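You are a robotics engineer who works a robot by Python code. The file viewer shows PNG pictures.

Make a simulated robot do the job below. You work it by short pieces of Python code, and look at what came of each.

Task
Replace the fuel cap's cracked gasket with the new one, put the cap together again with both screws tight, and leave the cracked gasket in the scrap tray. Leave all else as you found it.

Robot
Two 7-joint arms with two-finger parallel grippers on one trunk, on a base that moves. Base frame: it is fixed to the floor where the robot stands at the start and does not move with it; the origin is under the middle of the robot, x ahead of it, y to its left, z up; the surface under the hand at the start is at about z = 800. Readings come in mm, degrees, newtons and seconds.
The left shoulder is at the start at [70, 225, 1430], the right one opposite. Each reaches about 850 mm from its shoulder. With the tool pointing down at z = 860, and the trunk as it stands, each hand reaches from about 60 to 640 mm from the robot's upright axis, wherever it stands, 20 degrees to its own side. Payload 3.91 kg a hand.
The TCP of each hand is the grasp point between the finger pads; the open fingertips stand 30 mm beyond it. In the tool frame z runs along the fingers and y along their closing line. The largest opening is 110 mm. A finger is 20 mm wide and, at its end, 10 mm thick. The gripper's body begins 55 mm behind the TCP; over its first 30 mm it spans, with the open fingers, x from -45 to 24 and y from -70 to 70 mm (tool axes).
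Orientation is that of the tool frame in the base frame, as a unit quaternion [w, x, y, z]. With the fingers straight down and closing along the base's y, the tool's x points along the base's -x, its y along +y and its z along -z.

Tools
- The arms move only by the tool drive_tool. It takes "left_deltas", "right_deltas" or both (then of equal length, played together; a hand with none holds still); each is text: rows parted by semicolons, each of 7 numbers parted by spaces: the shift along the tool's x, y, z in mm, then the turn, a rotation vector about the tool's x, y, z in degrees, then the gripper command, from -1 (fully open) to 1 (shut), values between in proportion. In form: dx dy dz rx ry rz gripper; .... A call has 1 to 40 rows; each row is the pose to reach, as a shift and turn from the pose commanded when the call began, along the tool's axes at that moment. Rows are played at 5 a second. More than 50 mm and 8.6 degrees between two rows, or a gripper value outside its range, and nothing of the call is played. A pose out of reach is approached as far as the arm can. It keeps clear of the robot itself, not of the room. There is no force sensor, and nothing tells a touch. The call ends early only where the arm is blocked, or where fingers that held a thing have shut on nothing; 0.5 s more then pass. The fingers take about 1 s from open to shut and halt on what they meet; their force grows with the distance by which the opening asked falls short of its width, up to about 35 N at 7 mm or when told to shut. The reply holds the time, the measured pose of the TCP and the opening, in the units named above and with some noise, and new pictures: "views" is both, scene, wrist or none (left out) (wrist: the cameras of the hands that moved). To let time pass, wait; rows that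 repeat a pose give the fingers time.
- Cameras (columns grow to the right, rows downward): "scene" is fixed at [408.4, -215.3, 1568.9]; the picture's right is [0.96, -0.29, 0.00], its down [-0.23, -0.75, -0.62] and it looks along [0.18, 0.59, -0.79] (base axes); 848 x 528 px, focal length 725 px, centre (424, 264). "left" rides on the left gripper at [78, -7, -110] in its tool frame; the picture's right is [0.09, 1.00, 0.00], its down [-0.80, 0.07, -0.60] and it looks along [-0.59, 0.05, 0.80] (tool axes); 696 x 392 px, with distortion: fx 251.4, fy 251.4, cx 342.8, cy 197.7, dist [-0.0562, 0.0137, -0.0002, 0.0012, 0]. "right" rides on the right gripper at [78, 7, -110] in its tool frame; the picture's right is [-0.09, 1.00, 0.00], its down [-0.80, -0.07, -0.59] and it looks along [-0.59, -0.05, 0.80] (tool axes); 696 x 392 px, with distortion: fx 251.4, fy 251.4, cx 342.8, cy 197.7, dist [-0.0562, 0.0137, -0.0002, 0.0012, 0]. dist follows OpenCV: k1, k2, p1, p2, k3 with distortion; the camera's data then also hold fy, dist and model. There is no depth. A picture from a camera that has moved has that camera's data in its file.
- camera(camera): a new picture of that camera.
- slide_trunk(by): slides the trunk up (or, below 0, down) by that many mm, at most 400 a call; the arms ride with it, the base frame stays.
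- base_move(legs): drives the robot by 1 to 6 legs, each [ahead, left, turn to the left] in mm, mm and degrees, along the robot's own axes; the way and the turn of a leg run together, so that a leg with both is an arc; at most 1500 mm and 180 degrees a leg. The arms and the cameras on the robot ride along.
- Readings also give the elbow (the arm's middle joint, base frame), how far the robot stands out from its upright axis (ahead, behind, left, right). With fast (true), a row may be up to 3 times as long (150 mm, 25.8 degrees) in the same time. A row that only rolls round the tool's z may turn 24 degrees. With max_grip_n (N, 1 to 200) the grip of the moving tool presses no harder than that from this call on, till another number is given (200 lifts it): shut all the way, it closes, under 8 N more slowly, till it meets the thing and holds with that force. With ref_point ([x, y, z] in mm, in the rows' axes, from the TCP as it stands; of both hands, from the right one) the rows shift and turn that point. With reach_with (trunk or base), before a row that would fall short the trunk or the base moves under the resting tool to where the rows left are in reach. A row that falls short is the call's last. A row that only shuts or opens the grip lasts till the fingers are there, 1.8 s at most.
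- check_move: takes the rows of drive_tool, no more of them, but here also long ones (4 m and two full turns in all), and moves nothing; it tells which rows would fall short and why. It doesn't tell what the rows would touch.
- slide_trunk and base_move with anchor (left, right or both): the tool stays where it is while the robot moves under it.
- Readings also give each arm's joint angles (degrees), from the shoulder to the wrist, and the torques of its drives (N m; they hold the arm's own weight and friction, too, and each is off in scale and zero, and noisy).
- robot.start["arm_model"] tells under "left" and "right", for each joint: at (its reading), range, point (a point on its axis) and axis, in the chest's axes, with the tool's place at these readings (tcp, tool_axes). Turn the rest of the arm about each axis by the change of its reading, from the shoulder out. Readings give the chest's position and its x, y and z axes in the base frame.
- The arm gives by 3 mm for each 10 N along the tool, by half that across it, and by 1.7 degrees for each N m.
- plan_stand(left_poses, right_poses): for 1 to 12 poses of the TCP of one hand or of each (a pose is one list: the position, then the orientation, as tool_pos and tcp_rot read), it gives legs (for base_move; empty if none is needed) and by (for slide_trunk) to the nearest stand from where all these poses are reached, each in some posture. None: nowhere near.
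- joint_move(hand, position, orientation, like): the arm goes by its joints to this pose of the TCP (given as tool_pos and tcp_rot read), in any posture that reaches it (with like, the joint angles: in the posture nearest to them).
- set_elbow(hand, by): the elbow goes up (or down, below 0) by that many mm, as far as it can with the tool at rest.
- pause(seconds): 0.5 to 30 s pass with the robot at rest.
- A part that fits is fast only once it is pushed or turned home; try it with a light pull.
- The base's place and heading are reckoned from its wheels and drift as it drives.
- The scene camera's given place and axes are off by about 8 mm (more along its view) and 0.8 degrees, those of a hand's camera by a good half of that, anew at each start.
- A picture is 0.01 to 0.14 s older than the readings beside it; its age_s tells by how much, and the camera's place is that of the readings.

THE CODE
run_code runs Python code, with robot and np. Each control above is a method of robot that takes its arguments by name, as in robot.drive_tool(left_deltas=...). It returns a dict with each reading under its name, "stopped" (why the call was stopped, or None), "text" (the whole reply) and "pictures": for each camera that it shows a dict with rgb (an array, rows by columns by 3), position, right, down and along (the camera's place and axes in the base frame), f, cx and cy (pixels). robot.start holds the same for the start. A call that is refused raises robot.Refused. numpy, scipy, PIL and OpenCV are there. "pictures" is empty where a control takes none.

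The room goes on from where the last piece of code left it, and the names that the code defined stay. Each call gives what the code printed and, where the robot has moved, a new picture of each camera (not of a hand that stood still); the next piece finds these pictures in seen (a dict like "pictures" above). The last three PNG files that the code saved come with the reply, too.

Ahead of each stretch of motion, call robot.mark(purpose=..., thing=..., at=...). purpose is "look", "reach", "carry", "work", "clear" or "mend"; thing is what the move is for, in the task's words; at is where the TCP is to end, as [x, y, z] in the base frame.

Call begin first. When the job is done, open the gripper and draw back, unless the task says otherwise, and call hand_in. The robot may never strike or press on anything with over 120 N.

Request:
begin()

```text
The code runs in /workdir/runs/start0.
time: 0.0
left_tool_pos: [438.1, 460.3, 1051.7]
left_tcp_rot: [-0.001, 0.0, 1.0, -0.001]
left_width: 109.7
left_joint angles: [9.3, 10.7, 26.2, 96.3, 15.9, -110.0, -42.7]
left_joint torques: [8.32, 5.41, 1.35, 6.42, 0.09, -0.07, -0.02]
left_elbow: [134.8, 290.4, 1143.7]
right_tool_pos: [375.3, -1.6, 992.1]
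right_tcp_rot: [-0.001, 0.0, 1.0, -0.001]
right_width: 109.8
right_joint angles: [0.2, 0.6, -37.3, 101.9, 2.7, -101.6, 34.6]
right_joint torques: [7.26, -4.38, -0.04, 7.9, 0.12, 0.03, -0.03]
right_elbow: [85.1, -215.1, 1127.6]
trunk travel left (down, up): [-925.0, 15.0]
robot x, y, heading: [-1.0, 0.7, -0.1]
stands out: [490.0, 265.0, 531.0, 289.0]
chest position: [4.9, 1.5, 1429.5]
chest axes: [[1.0, 0.0, -0.0029], [0.0, 1.0, -0.0015], [0.0029, 0.0015, 1.0]]
at 0 s; pictures: scene, right, left
```

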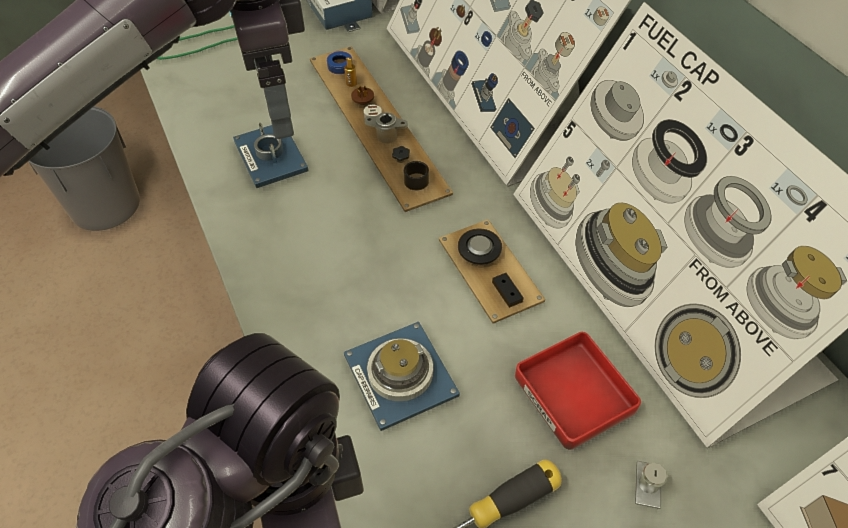

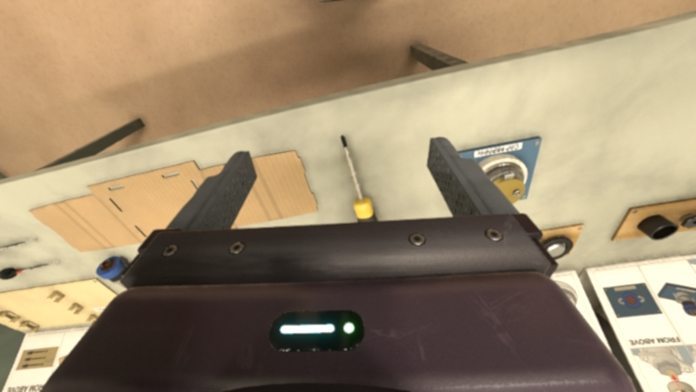

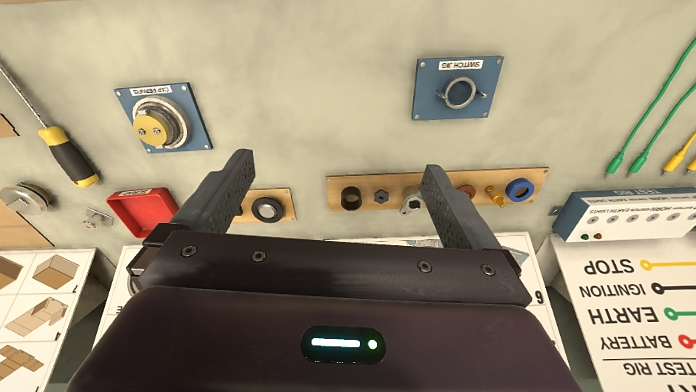

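```python
from PIL import Image
import cv2, json
S=robot.start
print(S.keys())
print(S['arm_model'])
for k,p in S['pictures'].items():
    print(k,{a:(b if a!='rgb' else b.shape) for a,b in p.items()})
def crop(p,box,scale,name):
    im=Image.fromarray(p['rgb'] if isinstance(p,dict) else p).crop(box)
    im=im.resize((int(im.width*scale),int(im.height*scale)),Image.LANCZOS); im.save(name)
sc=S['pictures']['scene']
crop(sc,(500,0,848,440),3,'a.png')
crop(sc,(330,300,480,440),7,'b.png')
crop(sc,(420,200,570,340),7,'c.png')
```

```text
dict_keys(['stopped', 'text', 'time', 'left_tool_pos', 'left_tcp_rot', 'left_width', 'left_joint angles', 'left_joint torques', 'left_elbow', 'right_tool_pos', 'right_tcp_rot', 'right_width', 'right_joint angles', 'right_joint torques', 'right_elbow', 'trunk travel left (down, up)', 'robot x, y, heading', 'stands out', 'chest position', 'chest axes', 'pictures', 'arm_model'])
{'left': {'at': [9.27, 10.7, 26.19, 96.32, 15.92, -110.01, -42.66], 'range': [[-66.0, 170.0], [-23.0, 147.0], [-147.0, 147.0], [2.0, 144.0], [-84.0, 84.0], [-115.0, 115.0], [-172.0, 172.0]], 'point': [[65.9, 152.9, 0.6], [65.9, 222.9, 0.7], [80.4, 239.8, -86.5], [131.6, 287.7, -285.4], [378.7, 409.3, -209.0], [430.4, 457.0, -183.0], [430.6, 457.1, -238.0]], 'axis': [[0.0, -1.0, -0.0015], [0.9865, -0.0002, 0.1638], [-0.161, -0.1871, 0.969], [0.4627, -0.8816, -0.0934], [-0.256, -0.2337, 0.938], [0.6777, -0.7353, 0.0018], [-0.0047, -0.002, 1.0]], 'slides': [False, False, False, False, False, False, False], 'tcp': [431.2, 457.4, -373.0], 'tool_axes': [[-1.0, -0.0001, -0.0047], [-0.0001, 1.0, 0.002], [0.0047, 0.002, -1.0]]}, 'right': {'at': [0.15, 0.63, -37.25, 101.94, 2.74, -101.59, 34.57], 'range': [[-66.0, 170.0], [-23.0, 147.0], [-147.0, 147.0], [2.0, 144.0], [-84.0, 84.0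], [-115.0, 115.0], [-172.0, 172.0]], 'point': [[65.9, -157.1, 0.2], [65.9, -227.1, 0.1], [66.4, -227.9, -89.9], [83.5, -217.8, -300.0], [308.5, -46.2, -261.0], [368.9, -4.5, -245.5], [369.2, -4.4, -300.5]], 'axis': [[0.0, -1.0, -0.0015], [-1.0, 0.0, -0.0055], [0.0055, -0.0095, -0.9999], [0.6053, -0.7959, 0.0109], [0.17, 0.1159, -0.9786], [0.5674, -0.8235, 0.001], [0.0047, 0.002, -1.0]], 'slides': [False, False, False, False, False, False, False], 'tcp': [369.8, -4.1, -435.5], 'tool_axes': [[-1.0, 0.0, -0.0047], [0.0, 1.0, 0.002], [0.0047, 0.002, -1.0]]}}
scene {'position': array([ 408.4, -215.3, 1568.9]), 'right': array([ 0.9568, -0.2906,  0.    ]), 'down': array([-0.2289, -0.7535, -0.6164]), 'along': array([ 0.1791,  0.5898, -0.7875]), 'f': 725.3, 'cx': 424.0, 'cy': 264.0, 'age_s': 0.051, 'rgb': (528, 848, 3)}
right {'position': array([ 298.5,    5.9, 1101.7]), 'right': array([ 8.800e-02,  9.961e-01, -1.000e-04]), 'down': array([ 0.802 , -0.0707,  0.593 ]), 'along': array([ 0.5908, -0.0522, -0.8052]), 'f': 251.4, 'cx': 342.8, 'cy': 197.7, 'fy': 251.4, 'dist': array([-0.0562,  0.0137, -0.0002,  0.0012,  0.    ]), 'model': 'radial', 'age_s': 0.037, 'rgb': (392, 696, 3)}
left {'position': array([ 359.1,  451.7, 1163. ]), 'right': array([-8.730e-02,  9.962e-01, -5.000e-04]), 'down': array([0.8021, 0.0705, 0.5931]), 'along': array([ 0.5909,  0.0514, -0.8051]), 'f': 251.4, 'cx': 342.8, 'cy': 197.7, 'fy': 251.4, 'dist': array([-0.0562,  0.0137, -0.0002,  0.0012,  0.    ]), 'model': 'radial', 'age_s': 0.039, 'rgb': (392, 696, 3)}
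at 0 s; pictures: a.png, b.png, c.png
```

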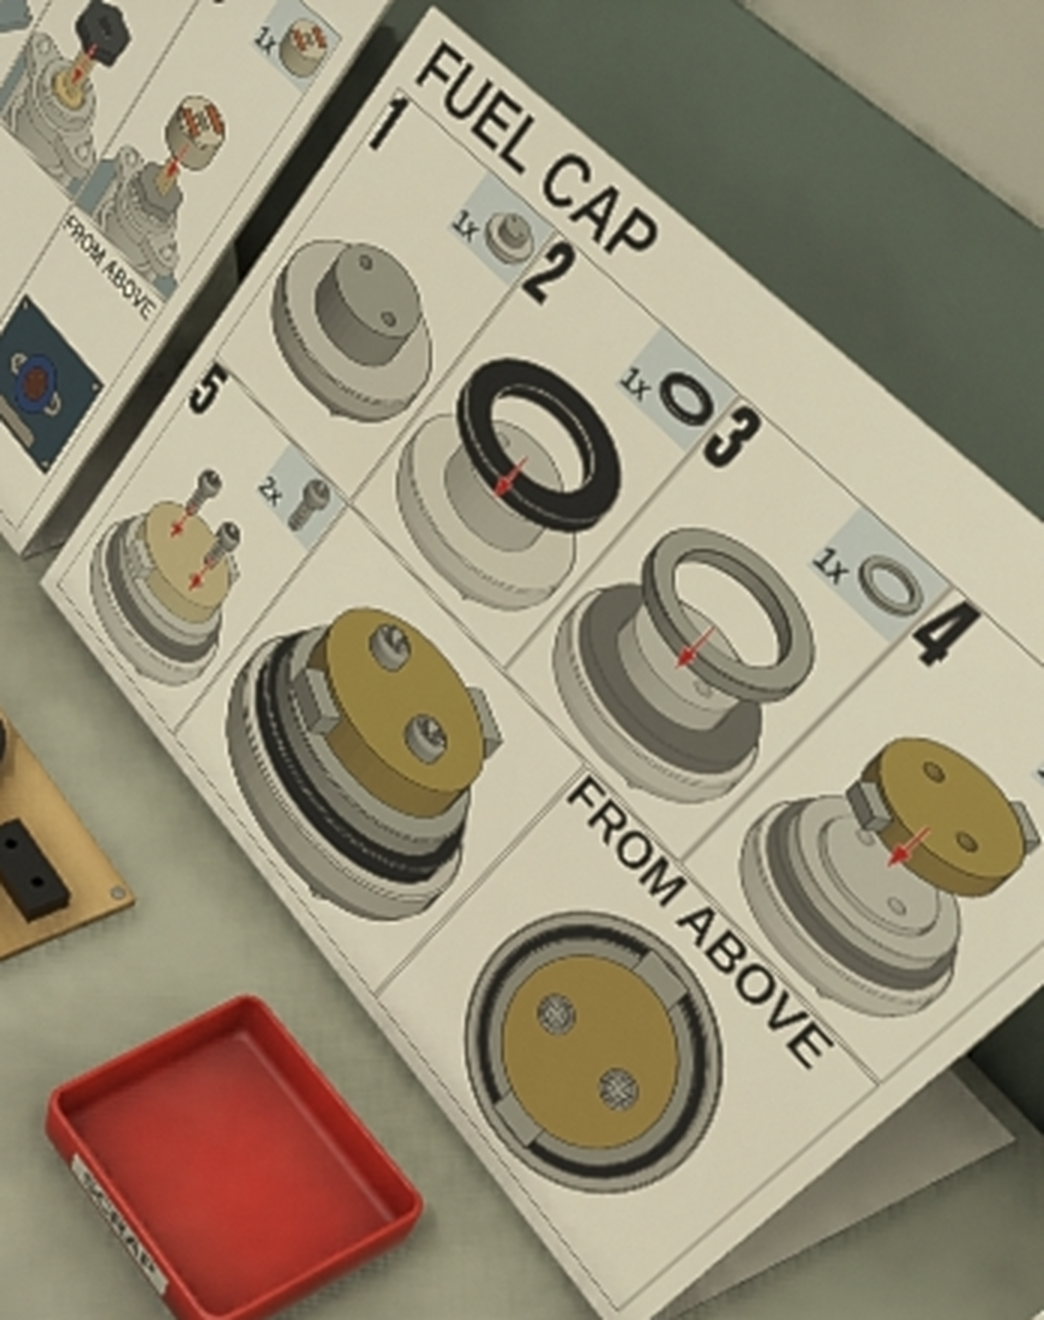

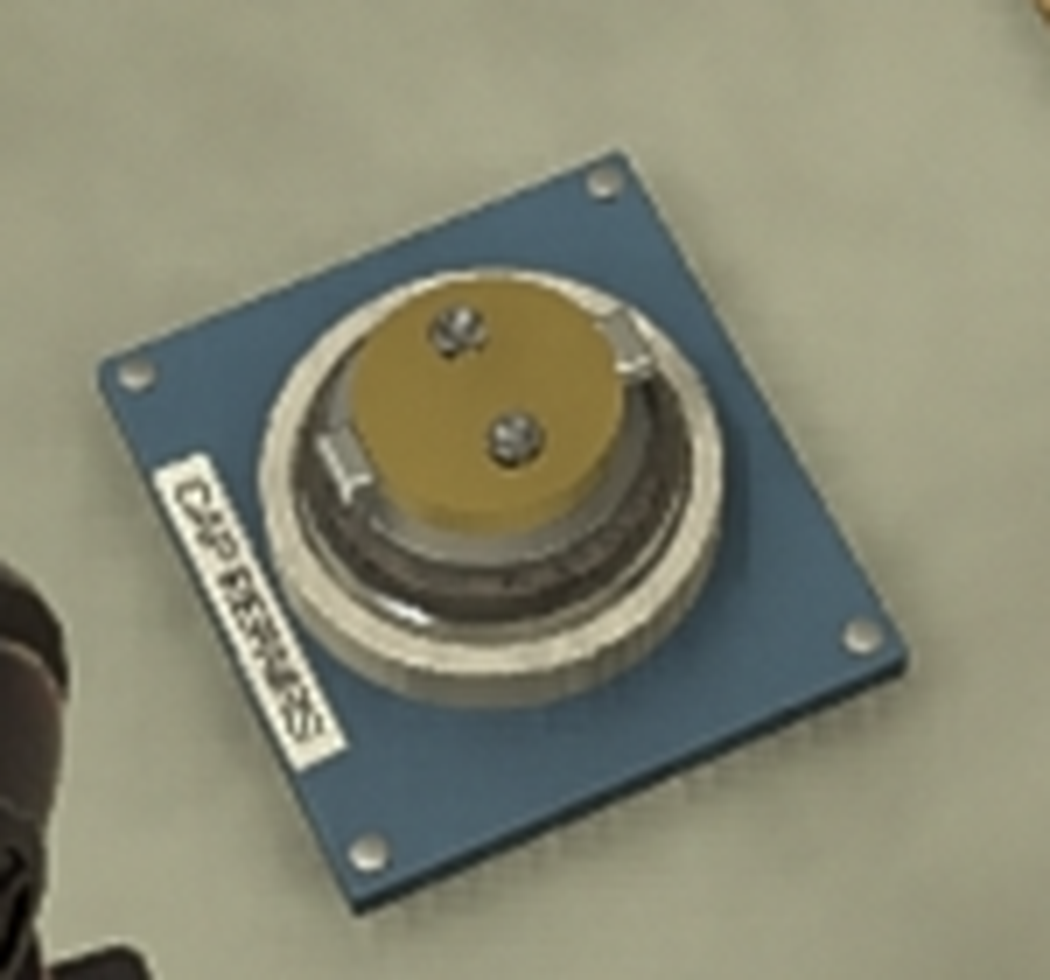

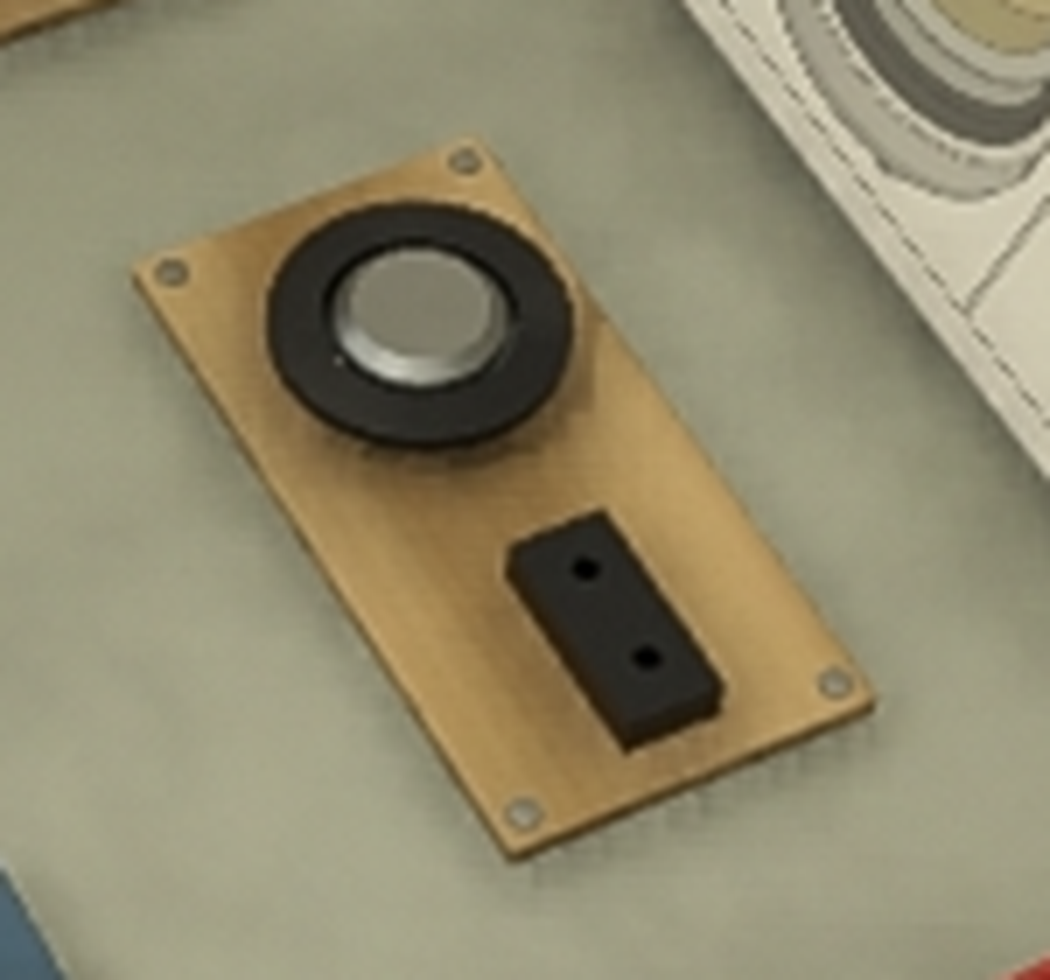

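```python
L0=S['pictures']['left'];R0=S['pictures']['right']
crop(L0,(0,40,320,260),4,'a.png')
crop(R0,(300,110,600,270),4,'b.png')
crop(sc,(430,420,700,528),5,'c.png')
```

```text
at 0 s; pictures: a.png, b.png, c.png
```

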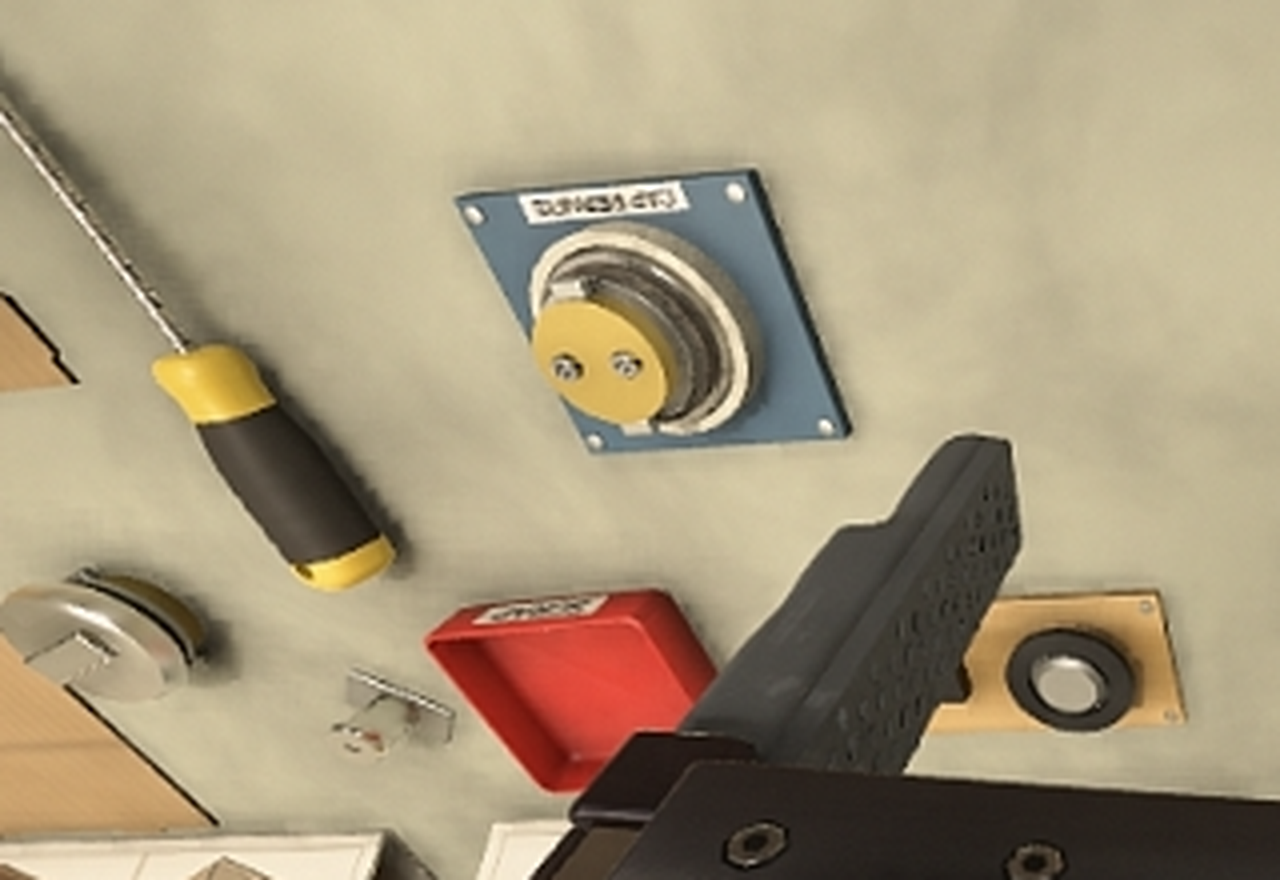

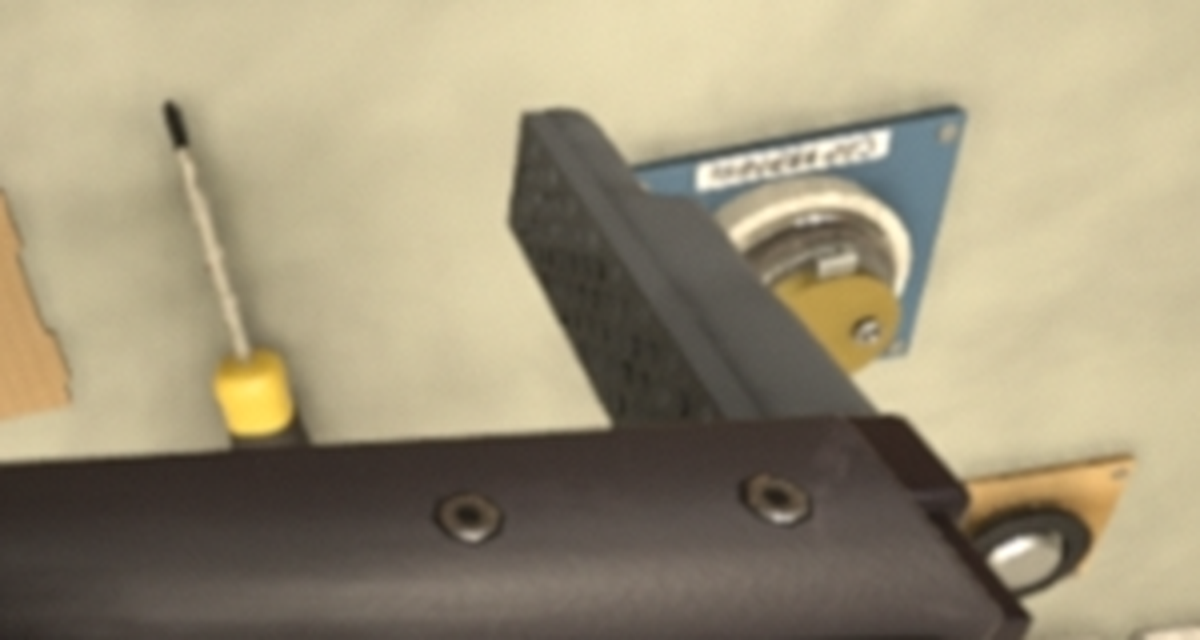

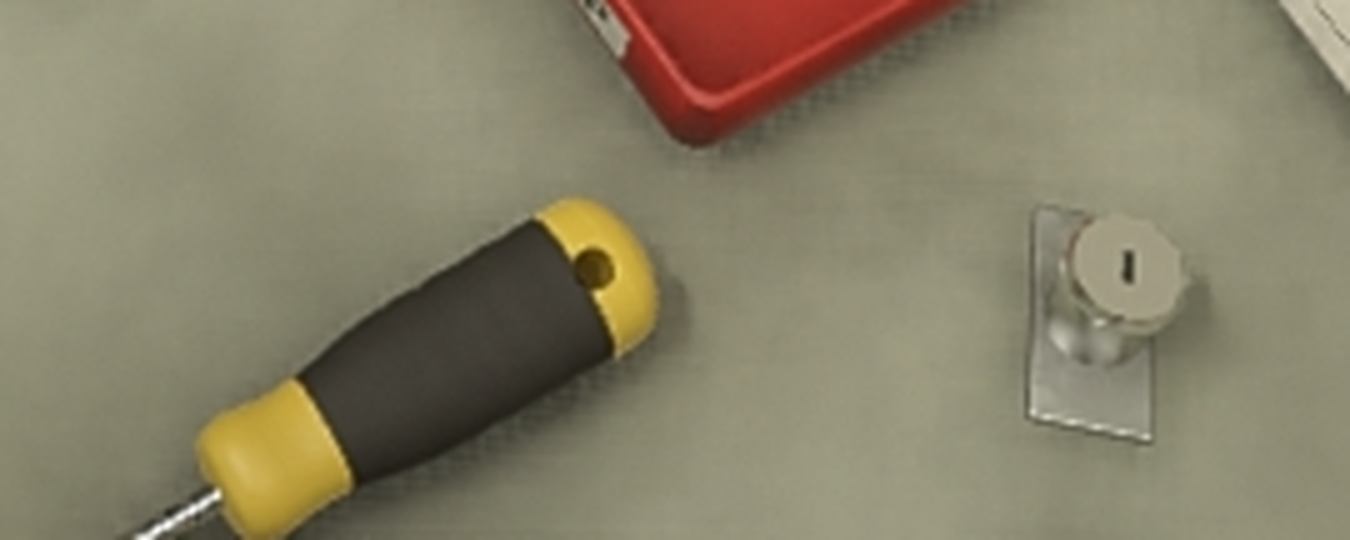

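```python
from scipy.spatial.transform import Rotation as Rot
from scipy.optimize import least_squares
np.set_printoptions(precision=2,suppress=True,linewidth=160)
def axes(p):
    A=np.array([p['right'],p['down'],p['along']],float).T
    u,s,vt=np.linalg.svd(A); return u@vt
def Kof(p): return np.array([[p['f'],0,p['cx']],[0,p.get('fy',p['f']),p['cy']],[0,0,1.]])
def ray(p,uv):
    d=np.array(p.get('dist',np.zeros(5)),float)
    x=cv2.undistortPointsIter(np.array([[uv]],float),Kof(p),d,None,None,(3,100,1e-10))[0,0]
    v=axes(p)@np.array([x[0],x[1],1.]); return np.array(p['position'],float),v/np.linalg.norm(v)
def onz(p,uv,z):
    o,v=ray(p,uv); return o+v*(z-o[2])/v[2]
def proj(p,X):
    X=np.atleast_2d(np.array(X,float)); c=(X-p['position'])@axes(p)
    d=np.array(p.get('dist',np.zeros(5)),float)
    return cv2.projectPoints(c,np.zeros(3),np.zeros(3),Kof(p),d)[0][:,0,:].squeeze()
def tri(*obs):
    A=np.zeros((3,3));b=np.zeros(3);rs=[]
    for p,uv in obs:
        o,v=ray(p,uv);M=np.eye(3)-np.outer(v,v);A+=M;b+=M@o;rs.append((o,M))
    X=np.linalg.solve(A,b); return X,np.array([np.linalg.norm(M@(X-o)) for o,M in rs])
def c2(box,s,uv): return (box[0]+uv[0]/s-0.5,box[1]+uv[1]/s-0.5)
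b=lambda u,v:(sc,c2((330,300),7,(u,v)))
c=lambda u,v:(sc,c2((420,200),7,(u,v)))
d=lambda u,v:(sc,c2((430,420),5,(u,v)))
l=lambda u,v:(L0,c2((0,40),4,(u,v)))
r=lambda u,v:(R0,c2((300,110),4,(u,v)))
print('screw L',tri(b(458,328),l(627,365),r(868,330)))
print('screw R',tri(b(514,436),l(566,369)))
print('jig rivet near left',tri(b(135,373),l(736,191),r(948,131)))
print('jig rivet near right',tri(b(368,851),l(473,214)))
print('jig rivet far left',tri(b(603,182),l(826,426),r(896,348)))
print('jig rivet far right',tri(b(862,635),l(595,441)))
print('peg',tri(c(420,302),l(1065,684),r(1025,562)))
print('board near left',tri(c(171,271),l(1146,607),r(1120,472)))
print('board far left',tri(c(464,160),l(1171,716)))
print('driver neck',tri(d(218,495),l(185,350),r(243,355)))
print('driver butt',tri(d(640,250),l(350,580)))
print('tip',onz(R0,r(170,103)[1],805),onz(R0,r(170,103)[1],815))
for z in (815,825): print('holes',onz(sc,c(585,568)[1],z),onz(sc,c(647,657)[1],z))
for uv in [(516,370),(581,332),(640,403),(570,447)]: print('tray',onz(sc,uv,825))
for uv in [(513,194),(706,446),(140,55),(245,335)]: print('card/edge',onz(sc,uv,800))
```

```text
screw L (array([501.79, 214.33, 846.42]), array([5.25, 1.98, 4.93]))
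screw R (array([505.47, 193.5 , 850.82]), array([2.34, 2.34]))
jig rivet near left (array([451.78, 244.88, 809.18]), array([4.33, 1.74, 4.58]))
jig rivet near right (array([467.64, 148.95, 811.46]), array([1.83, 1.83]))
jig rivet far left (array([539.07, 257.34, 809.64]), array([5.94, 2.15, 4.67]))
jig rivet far right (array([554.61, 161.64, 811.82]), array([3.69, 3.69]))
peg (array([651.97, 344.76, 823.74]), array([10.34,  5.26,  5.93]))
board near left (array([615.18, 378.81, 809.62]), array([8.26, 3.57, 5.59]))
board far left (array([676.22, 387.6 , 816.78]), array([6.38, 6.38]))
driver neck (array([526.15,  13.15, 807.12]), array([7.04, 2.96, 6.72]))
driver butt (array([628.16,  33.44, 820.5 ]), array([6.1, 6.1]))
tip [420.1   -5.89 805.  ] [416.    -5.49 815.  ]
holes [670.01 293.31 815.  ] [673.66 271.   815.  ]
holes [666.54 286.57 825.  ] [670.14 264.55 825.  ]
tray [634.76 160.06 825.  ]
tray [729.43 186.21 825.  ]
tray [753.57  79.45 825.  ]
tray [656.09  53.84 825.  ]
card/edge [744.92 446.76 800.  ]
card/edge [811.32  19.5  800.  ]
card/edge [244.99 945.51 800.  ]
card/edge [336.35 317.74 800.  ]
at 0 s; pictures: none, as the robot has not moved
```

```python
import time
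t=time.time()
rs=[robot.camera(camera='left') for i in range(6)]
print(time.time()-t)
print(rs[0]['text'])
for x in rs:
    p=x['pictures']['left']; print(x.get('time'),x.get('left_tool_pos'),x.get('left_tcp_rot'),p['position'],np.round(p['along'],4).tolist(),np.round(p['right'],4).tolist())
print([m for m in dir(robot) if not m.startswith('_')])
```

```text
3.2090916633605957
taken
None None None [ 359.1  451.7 1163. ] [0.5909, 0.0514, -0.8051] [-0.0873, 0.9962, -0.0005]
None None None [ 359.1  451.7 1163. ] [0.5909, 0.0514, -0.8051] [-0.0873, 0.9962, -0.0005]
None None None [ 359.1  451.7 1163. ] [0.5909, 0.0514, -0.8051] [-0.0873, 0.9962, -0.0005]
None None None [ 359.1  451.7 1163. ] [0.5909, 0.0514, -0.8051] [-0.0873, 0.9962, -0.0005]
None None None [ 359.1  451.7 1163. ] [0.5909, 0.0514, -0.8051] [-0.0873, 0.9962, -0.0005]
None None None [ 359.1  451.7 1163. ] [0.5909, 0.0514, -0.8051] [-0.0873, 0.9962, -0.0005]
['Refused', 'start']
at 0 s; pictures: none, as the robot has not moved
```

```python
ims=np.array([x['pictures']['left']['rgb'] for x in rs],float); print(ims.std(0).mean())
AM=S['arm_model']
def q2R(q): return Rot.from_quat([q[1],q[2],q[3],q[0]]).as_matrix()
def R2q(R):
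    q=Rot.from_matrix(R).as_quat(); return [q[3],q[0],q[1],q[2]]
def orth(A):
    u,s,vt=np.linalg.svd(A); return u@vt
def fk_c(h,q,full=False):
    m=AM[h]; R=np.eye(3); t=np.zeros(3); pts=[]
    for i in range(7):
        a=np.array(m['axis'][i]);a=a/np.linalg.norm(a);p=np.array(m['point'][i])
        pts.append(R@p+t)
        Ri=cv2.Rodrigues(a*np.radians(q[i]-m['at'][i]))[0]
        t=t+R@(p-Ri@p); R=R@Ri
    P=R@np.array(m['tcp'])+t; RR=R@orth(np.array(m['tool_axes']).T)
    return (P,RR,pts) if full else (P,RR)
def fk(h,rd):
    P,R=fk_c(h,rd[h+'_joint angles']); C=orth(np.array(rd['chest axes']).T)
    return C@P+np.array(rd['chest position']),C@R
for h in('left','right'): print(fk(h,S),S[h+'_tool_pos'])
def Rz(a): return Rot.from_euler('z',a,degrees=True).as_matrix()
def Ry(a): return Rot.from_euler('y',a,degrees=True).as_matrix()
def Rx(a): return Rot.from_euler('x',a,degrees=True).as_matrix()
DOWN=np.diag([-1.,1,-1])
def ik(h,P,R,stand,q0=None):
    C=Rz(stand[2]); cp=np.array([stand[0],stand[1],stand[3]])+C@np.array([5.9,0.8,0])
    Pc=C.T@(np.array(P)-cp); Rc=C.T@R
    rg=np.array(AM[h]['range']); mid=rg.mean(1); hw=(rg[:,1]-rg[:,0])/2
    q0=np.array(AM[h]['at'] if q0 is None else q0)
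    def f(q):
        p,r=fk_c(h,q)
        return np.r_[p-Pc,Rot.from_matrix(r@Rc.T).as_rotvec()*300,0.5*((q-mid)/hw)**4,0.001*(q-q0)]
    s=least_squares(f,q0,bounds=(rg[:,0],rg[:,1]))
    return s.x,np.linalg.norm(s.fun[:6])
print(onz(R0,(415,48),0),onz(R0,(140,122),0))
for stand in [(0,0,0,1429),(0,0,0,1300),(20,110,9,1380),(40,130,9,1380),(40,130,9,1330)]:
    print(stand)
    for n,h,P,R in [('drv','left',(545,17,830),Rz(10)@DOWN),('ho','left',(480,110,1030),Rz(-45)@Ry(-90)@DOWN),('hoR','right',(480,110,1095),Rz(45)@DOWN),
      ('screw','right',(503,214,1040),Rz(9)@DOWN),('cap','left',(503,203,855),Rz(9)@DOWN),('gask','left',(652,345,845),Rz(9)@DOWN),('hold','left',(670,270,850),Rz(9)@DOWN),('tray','left',(693,120,845),Rz(9)@DOWN)]:
        q,e=ik(h,P,R,stand); print('  ',n,q.round(0),round(e,1))
```

```text
8.674541511434064
(array([ 435.18,  458.41, 1054.64]), array([[-1.,  0.,  0.],
       [ 0.,  1.,  0.],
       [-0.,  0., -1.]])) [438.1, 460.3, 1051.7]
(array([373.5 ,  -2.82, 993.06]), array([[-1., -0.,  0.],
       [-0.,  1.,  0.],
       [-0.,  0., -1.]])) [375.3, -1.6, 992.1]
[419.74 273.01   0.  ] [ 594.26 -957.79    0.  ]
(0, 0, 0, 1429)
   drv [ 41. -15. -20.  16.  -5. -59.  39.] 0.0
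   ho [  55.  -23.  124.   66.   27. -109. -172.] 80.5
   hoR [  30.  -18.  -42.   74.   24. -109.  -23.] 0.0
   screw [ 64. -23. -67.  33. -77. -40. 125.] 51.0
   cap [ 17.   8.  -9.  60. -39. -73.  53.] 0.0
   gask [ 51.   9.   7.   7.  -0. -55.  -3.] 45.3
   hold [ 52.   3.   3.   7.  -0. -55.   5.] 48.2
   tray [ 53.  -8.  -6.   7.  -0. -54.  18.] 73.0
(0, 0, 0, 1300)
   drv [ 33.  -7. -18.  53. -51. -85.  80.] 0.0
   ho [   8.  -23.    2.  129.   84. -115. -127.] 154.8
   hoR [  35.  -23.  -35.   79.    8. -115.  -11.] 48.4
   screw [  42.  -23.  -53.   69.   46. -115.    3.] 65.2
   cap [ 11.   2. -10.  88.  24. -99.  -6.] 0.0
   gask [ 49.   9.   7.  29.  -1. -79.  -1.] 0.0
   hold [ 53.   4.   2.  24.  -3. -77.   7.] 0.0
   tray [ 63.  -8.  -4.   7.  -0. -68.  18.] 19.4
(20, 110, 9, 1380)
   drv [ 38. -23. -42.  27. -24. -64.  69.] 39.6
   ho [  -0.  -23.  -16.  123.   84. -115. -129.] 225.3
   hoR [  11.   -4.  -22.  109.   -0. -115.  -14.] 40.8
   screw [  25.  -10.  -36.   84.   21. -112.   17.] 0.0
   cap [ 24.  -3. -26.  59. -47. -79.  72.] 0.0
   gask [ 55.  -7.  -5.   7.  -0. -61.   9.] 24.5
   hold [ 56. -13.  -9.   7.  -0. -60.  16.] 39.3
   tray [ 54. -23. -17.   8.  -3. -58.  31.] 85.4
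(40, 130, 9, 1380)
   drv [ 36. -23. -45.  30. -26. -65.  74.] 40.1
   ho [  -3.  -23.  -19.  125.   84. -115. -129.] 228.0
   hoR [   5.   -2.  -21.  115.   -0. -115.  -15.] 44.9
   screw [  21.   -7.  -36.   92.   17. -114.   20.] 0.0
   cap [ 21.  -4. -28.  63. -46. -81.  73.] 0.0
   gask [ 54.  -9.  -6.   7.  -0. -61.  11.] 9.6
   hold [ 55. -15. -10.   7.  -0. -61.  18.] 26.2
   tray [ 52. -23. -22.  11.  -8. -59.  38.] 77.2
(40, 130, 9, 1330)
   drv [ 37. -23. -42.  36. -33. -72.  80.] 28.2
   ho [  -2.  -23.  -21.  129.   84. -115. -124.] 204.3
   hoR [   6.   -2.  -21.  119.   -0. -115.  -15.] 77.9
   screw [  20.  -11.  -29.   96.   -0. -115.   31.] 24.6
   cap [ 13.  -7. -31.  78.  10. -93.  22.] 0.0
   gask [ 48.  -5. -11.  27. -19. -74.  29.] 0.0
   hold [ 59. -15.  -9.   7.  -0. -67.  18.] 5.7
   tray [ 55. -23. -21.  13. -13. -65.  43.] 59.0
at 0 s; pictures: none, as the robot has not moved
```

```python
def jac(h,q):
    m=AM[h]; R=np.eye(3); t=np.zeros(3); pts=[];axs=[]
    for i in range(7):
        a=np.array(m['axis'][i]);a=a/np.linalg.norm(a);p=np.array(m['point'][i])
        pts.append(R@p+t);axs.append(R@a)
        Ri=cv2.Rodrigues(a*np.radians(q[i]-m['at'][i]))[0]
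        t=t+R@(p-Ri@p); R=R@Ri
    P=R@np.array(m['tcp'])+t; RR=R@orth(np.array(m['tool_axes']).T)
    axs=np.array(axs);pts=np.array(pts)
    J=np.vstack([np.cross(axs,P-pts).T,300*axs.T])*np.pi/180
    return P,RR,J
def ik(h,P,R,stand,q0=None,n=6):
    C=Rz(stand[2]); cp=np.array([stand[0],stand[1],stand[3]])+C@np.array([5.9,0.8,0])
    Pc=C.T@(np.array(P)-cp); Rc=C.T@R
    rg=np.array(AM[h]['range']); mid=rg.mean(1); hw=(rg[:,1]-rg[:,0])/2
    best=None; rng=np.random.default_rng(0)
    for k in range(n):
        q=np.array(q0 if (q0 is not None and k==0) else np.array([20,15,-20,80,0,-60,0.])+(k>0)*rng.normal(0,25,7),float)
        for it in range(80):
            p,r_,J=jac(h,q); e=np.r_[Pc-p,300*cv2.Rodrigues(Rc@r_.T)[0].ravel()]
            s=(q-mid)/hw; W=np.diag(np.clip(1-s**4,0.02,1))
            Jp=W@J.T@np.linalg.inv(J@W@J.T+0.02*np.eye(6))
            dq=Jp@e+(np.eye(7)-Jp@J)@(-8*s**5)*(it<70)
            q=np.clip(q+dq*min(1,15/max(1e-9,abs(dq).max())),rg[:,0],rg[:,1])
        mg=np.minimum(q-rg[:,0],rg[:,1]-q).min(); sc_=np.linalg.norm(e)*10-mg
        if best is None or sc_<best[0]: best=(sc_,q,np.linalg.norm(e),mg)
    return best[1:]
for stand in [(60,60,9,1400),(70,90,9,1400),(80,40,15,1400),(90,60,9,1420),(70,60,9,1340)]:
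    print(stand)
    for n,h,P,R in [('drv','left',(545,17,830),Rz(10)@DOWN),('ho','left',(480,110,960),Rz(-45)@Ry(-90)@DOWN),('hoR','right',(480,110,1025),Rz(45)@DOWN),
      ('screw','right',(503,214,1040),Rz(9)@DOWN),('cap','left',(503,203,855),Rz(9)@DOWN),('gask','left',(652,345,845),Rz(9)@DOWN),('hold','left',(670,270,850),Rz(9)@DOWN),('tray','left',(693,120,845),Rz(9)@DOWN),('holdR','right',(670,290,1010),Rz(9)@DOWN)]:
        q,e,mg=ik(h,P,R,stand,n=3); print('  ',n,q.round(0),round(e,1),round(mg))
```

```text
(60, 60, 9, 1400)
   drv [ 36. -22. -40.  24. -20. -64.  64.] 0.0 1
   ho [ -9.  20. -31.  86. -21.  25.   3.] 0.0 43
   hoR [   8.   -3.  -33.  102.    5. -111.   -8.] 0.0 4
   screw [  23.  -14.  -41.   81.   17. -108.   27.] 0.0 7
   cap [  8.  -2. -21.  75.  -4. -83.  25.] 0.0 21
   gask [ 52.  -3.  -2.   8.   0. -60.   3.] 5.9 6
   hold [ 49. -10.  -3.  14.   8. -63.   2.] 15.3 12
   tray [ 51. -20. -11.   7.   5. -63.  20.] 67.0 3
   holdR [ 66. -23.  -9.   5.   8. -75.  25.] 98.7 0
(70, 90, 9, 1400)
   drv [ 36. -23. -41.  21. -15. -63.  61.] 41.1 0
   ho [ -9.  19. -36.  87. -17.  24.   3.] 0.0 42
   hoR [   4.   -1.  -30.  108.    4. -111.  -10.] 0.0 4
   screw [  18.  -10.  -39.   89.   10. -110.   30.] 0.0 5
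   cap [  7.  -3. -25.  76.  -2. -83.  28.] 0.0 20
   gask [ 46.  -4.  -7.  18.  -6. -64.  13.] 0.0 16
   hold [ 52. -12.  -5.   7.   7. -61.   7.] 15.4 5
   tray [ 52. -21. -18.   6.  -5. -62.  33.] 65.4 2
   holdR [ 62. -23. -12.  13.   3. -79.  28.] 60.2 0
(80, 40, 15, 1400)
   drv [ 34. -23. -45.  28. -22. -65.  64.] 0.0 0
   ho [ -8.  20. -33.  85. -26.  25.   2.] 0.0 43
   hoR [   4.   -1.  -31.  107.    4. -111.   -2.] 0.0 4
   screw [  19.  -11.  -39.   87.   11. -110.   35.] 0.0 5
   cap [  8.  -3. -24.  75.  -6. -83.  24.] 0.0 20
   gask [ 53.  -5.  -9.   6.  -8. -60.  11.] 17.1 4
   hold [ 53. -12. -11.   6.  -3. -61.  12.] 22.3 4
   tray [ 53. -23. -10.   4.  10. -60.  13.] 65.2 0
   holdR [ 66. -23.  -9.   7.   6. -76.  29.] 48.4 0
(90, 60, 9, 1420)
   drv [ 32. -18. -46.  30. -25. -63.  71.] 0.0 5
   ho [-12.  21. -33.  85. -19.  29.   2.] 0.0 44
   hoR [   4.   -0.  -36.  105.    7. -108.   -6.] 0.0 7
   screw [  18.  -12.  -44.   85.   16. -107.   30.] 0.0 8
   cap [  3.  -1. -22.  78.  -4. -81.  27.] 0.0 22
   gask [ 41.  -1.  -6.  23.  -8. -64.  11.] 0.0 21
   hold [ 50.  -9.  -7.   7.  -0. -58.  11.] 2.9 5
   tray [ 50. -21. -10.   5.   9. -60.  16.] 58.1 2
   holdR [ 60. -23. -15.  11.   2. -76.  32.] 89.2 0
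(70, 60, 9, 1340)
   drv [ 32. -16. -39.  46. -40. -77.  82.] 0.0 7
   ho [-14.  24. -29. 101. -20.  17.   8.] 0.0 43
   hoR [  10.   -6.  -31.  109.   -0. -115.   -4.] 33.0 0
   screw [  23.  -17.  -36.   88.    0. -115.   39.] 10.8 0
   cap [  6.  -2. -27.  87.  23. -93.   4.] 0.0 21
   gask [ 38.   1.  -4.  41. -20. -79.  23.] 0.0 24
   hold [ 44.  -4. -12.  33. -23. -76.  33.] 0.0 19
   tray [ 58. -23.  -7.   4.  11. -64.  15.] 23.4 0
   holdR [ 67. -23. -10.  14.  -0. -84.  33.] 92.8 0
at 0 s; pictures: none, as the robot has not moved
```

```python
T=[('drv','left',(545,17,830),Rz(10)@DOWN),('hoR','right',(500,60,1025),Rz(45)@DOWN),
      ('screw','right',(503,214,1055),Rz(9)@DOWN),('cap','left',(503,203,855),Rz(9)@DOWN),('gask','left',(652,345,845),Rz(9)@DOWN),('hold','left',(670,270,850),Rz(9)@DOWN),('tray','left',(690,120,840),Rz(9)@DOWN)]
for stand in [(x,y,a,1425) for x in (130,160) for y in (20,60) for a in (-8,0,8)]:
    out=[]
    for n,h,P,R in T:
        q,e,mg=ik(h,P,R,stand,n=2); out.append(f"{n}:{mg:.0f}" if e<1 else f"{n}:X{e:.0f}")
    print(stand,out)
crop(R0,(200,0,560,110),3.5,'a.png')
```

```text
(130, 20, -8, 1425) ['drv:22', 'hoR:9', 'screw:X68', 'cap:24', 'gask:33', 'hold:30', 'tray:24']
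(130, 20, 0, 1425) ['drv:20', 'hoR:8', 'screw:0', 'cap:26', 'gask:32', 'hold:28', 'tray:20']
(130, 20, 8, 1425) ['drv:16', 'hoR:7', 'screw:7', 'cap:25', 'gask:29', 'hold:24', 'tray:X5']
(130, 60, -8, 1425) ['drv:20', 'hoR:8', 'screw:0', 'cap:25', 'gask:31', 'hold:28', 'tray:22']
(130, 60, 0, 1425) ['drv:17', 'hoR:7', 'screw:7', 'cap:26', 'gask:30', 'hold:26', 'tray:15']
(130, 60, 8, 1425) ['drv:11', 'hoR:7', 'screw:6', 'cap:25', 'gask:27', 'hold:22', 'tray:X19']
(160, 20, -8, 1425) ['drv:23', 'hoR:8', 'screw:X40', 'cap:25', 'gask:32', 'hold:28', 'tray:24']
(160, 20, 0, 1425) ['drv:21', 'hoR:7', 'screw:3', 'cap:26', 'gask:31', 'hold:28', 'tray:21']
(160, 20, 8, 1425) ['drv:18', 'hoR:7', 'screw:7', 'cap:27', 'gask:29', 'hold:25', 'tray:15']
(160, 60, -8, 1425) ['drv:21', 'hoR:7', 'screw:3', 'cap:26', 'gask:29', 'hold:27', 'tray:22']
(160, 60, 0, 1425) ['drv:18', 'hoR:7', 'screw:6', 'cap:27', 'gask:29', 'hold:26', 'tray:19']
(160, 60, 8, 1425) ['drv:14', 'hoR:7', 'screw:5', 'cap:27', 'gask:27', 'hold:23', 'tray:9']
at 0 s; pictures: a.png
```

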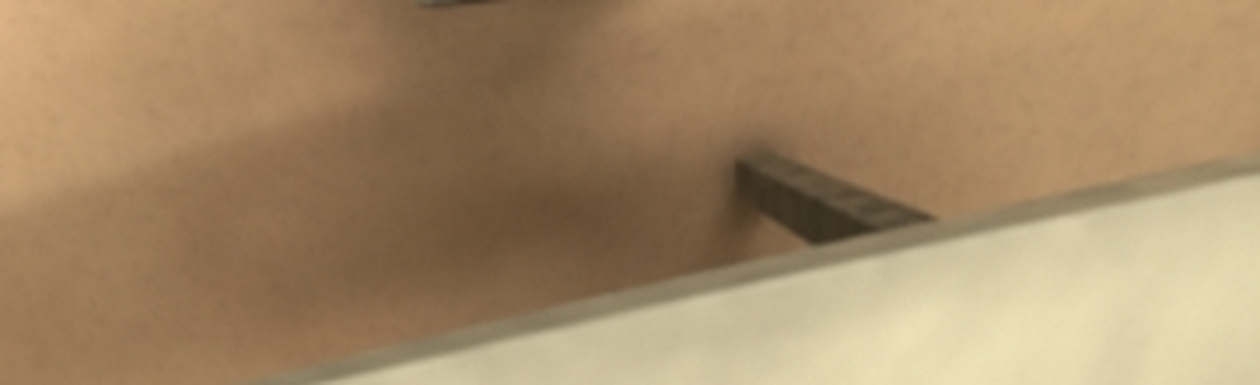

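```python
def snap(cam,n=6):
    ps=[robot.camera(camera=cam)['pictures'][cam] for i in range(n)]
    p=dict(ps[-1]); a=np.array([x['rgb'] for x in ps],np.float32)
    p['f32']=a.mean(0); p['rgb']=np.clip(p['f32']+0.5,0,255).astype(np.uint8); p['std']=a.std(0).mean()
    return p
V={}
V['s0']=snap('scene',12);V['l0']=snap('left',12);V['r0']=snap('right',8)
print([(k,v['std']) for k,v in V.items()], ims.mean((1,2,3)))
crop(V['s0'],(360,325,445,410),12,'a.png')
crop(V['l0'],(110,75,220,160),10,'b.png')
Image.fromarray(np.vstack([rs[0]['pictures']['left']['rgb'],rs[5]['pictures']['left']['rgb']])).save('c.png')
```

```text
[('s0', np.float32(0.7161852)), ('l0', np.float32(7.995738)), ('r0', np.float32(5.103332))] [119.62 147.46 131.25 127.81 138.22 131.55]
at 0 s; pictures: a.png, b.png, c.png
```

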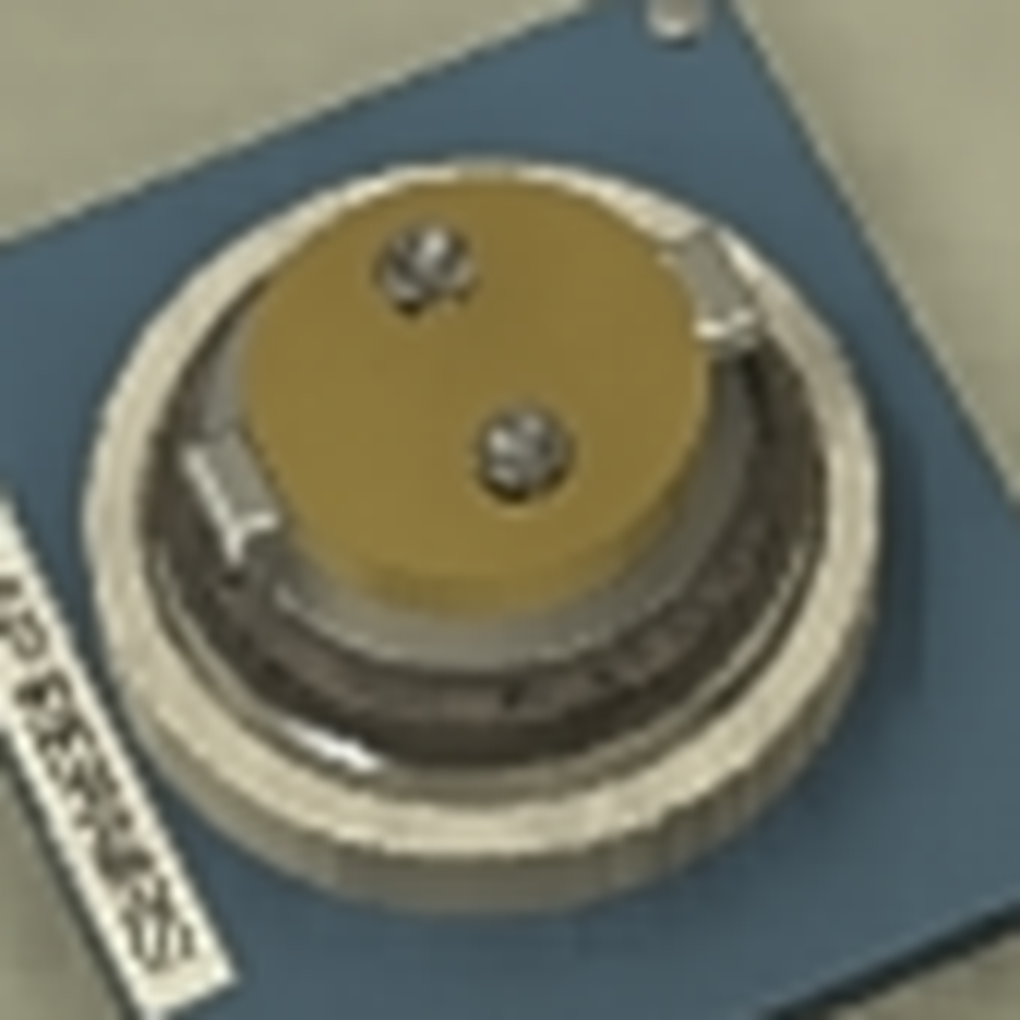

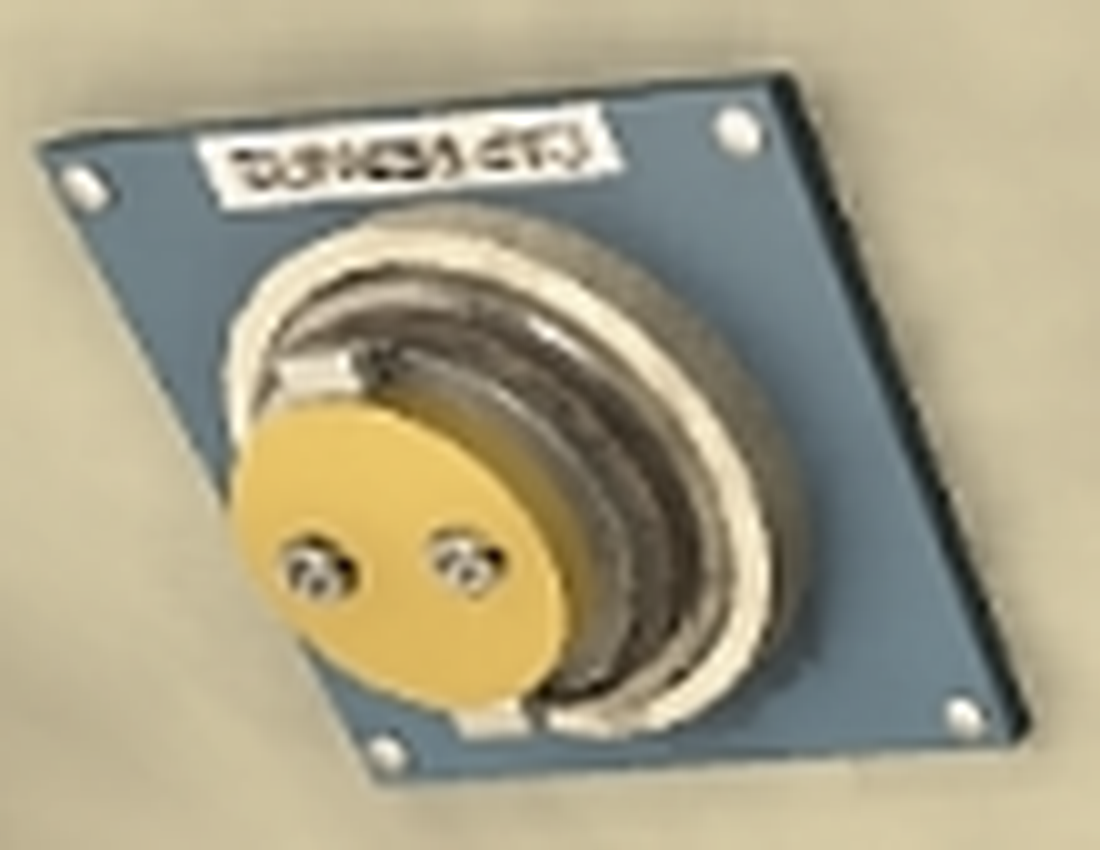

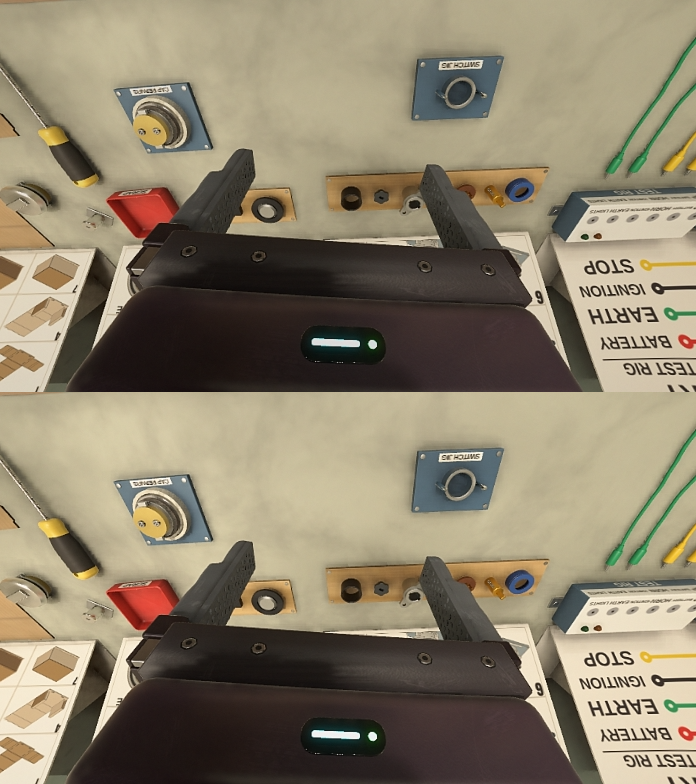

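```python
robot.mark(purpose='reach',thing='screwdriver',at=[545,17,834])
rd=robot.base_move(legs=[[135,60,0]])
print(rd['text'])
V['l1']=snap('left',4);V['r1']=snap('right',4);V['s1']=snap('scene',3)
for k,h in(('l1','left'),('r1','right')):
    p=V[k];R=q2R(rd[h+'_tcp_rot']);print(k,p['position'],R.T@(p['position']-rd[h+'_tool_pos']),(R.T@axes(p)).T.round(4).tolist())
```

```text
time: 2.1
left_tool_pos: [572.0, 519.3, 1051.2]
left_tcp_rot: [-0.001, 0.0, 1.0, -0.001]
left_width: 109.7
left_joint angles: [9.3, 10.7, 26.2, 96.4, 15.9, -110.1, -42.7]
left_joint torques: [8.02, 4.98, 1.63, 6.67, 0.2, -0.22, -0.06]
left_elbow: [268.7, 346.0, 1143.0]
right_tool_pos: [510.7, 56.3, 992.6]
right_tcp_rot: [-0.001, 0.001, 1.0, -0.001]
right_width: 109.8
right_joint angles: [0.2, 0.6, -37.3, 102.0, 2.7, -101.7, 34.6]
right_joint torques: [7.13, -4.32, -0.43, 7.93, 0.19, 0.02, 0.05]
right_elbow: [222.6, -158.7, 1129.5]
trunk travel left (down, up): [-925.0, 15.0]
robot x, y, heading: [134.8, 57.8, 0.1]
stands out: [491.0, 265.0, 531.0, 288.0]
chest position: [139.2, 61.0, 1429.3]
chest axes: [[1.0, -0.0009, -0.0036], [0.0009, 1.0, -0.0019], [0.0036, 0.0019, 1.0]]
l1 [ 494.3  510.5 1162.4] [  77.92   -9.02 -111.03] [[0.0877, 0.9961, -0.0012], [-0.801, 0.0698, -0.5946], [-0.5922, 0.0531, 0.804]]
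r1 [ 431.6   63.6 1101.6] [  79.33    6.92 -108.86] [[-0.0865, 0.9963, -0.001], [-0.8019, -0.0702, -0.5933], [-0.5912, -0.0505, 0.805]]
at 2 s; pictures: scene, right, left
```

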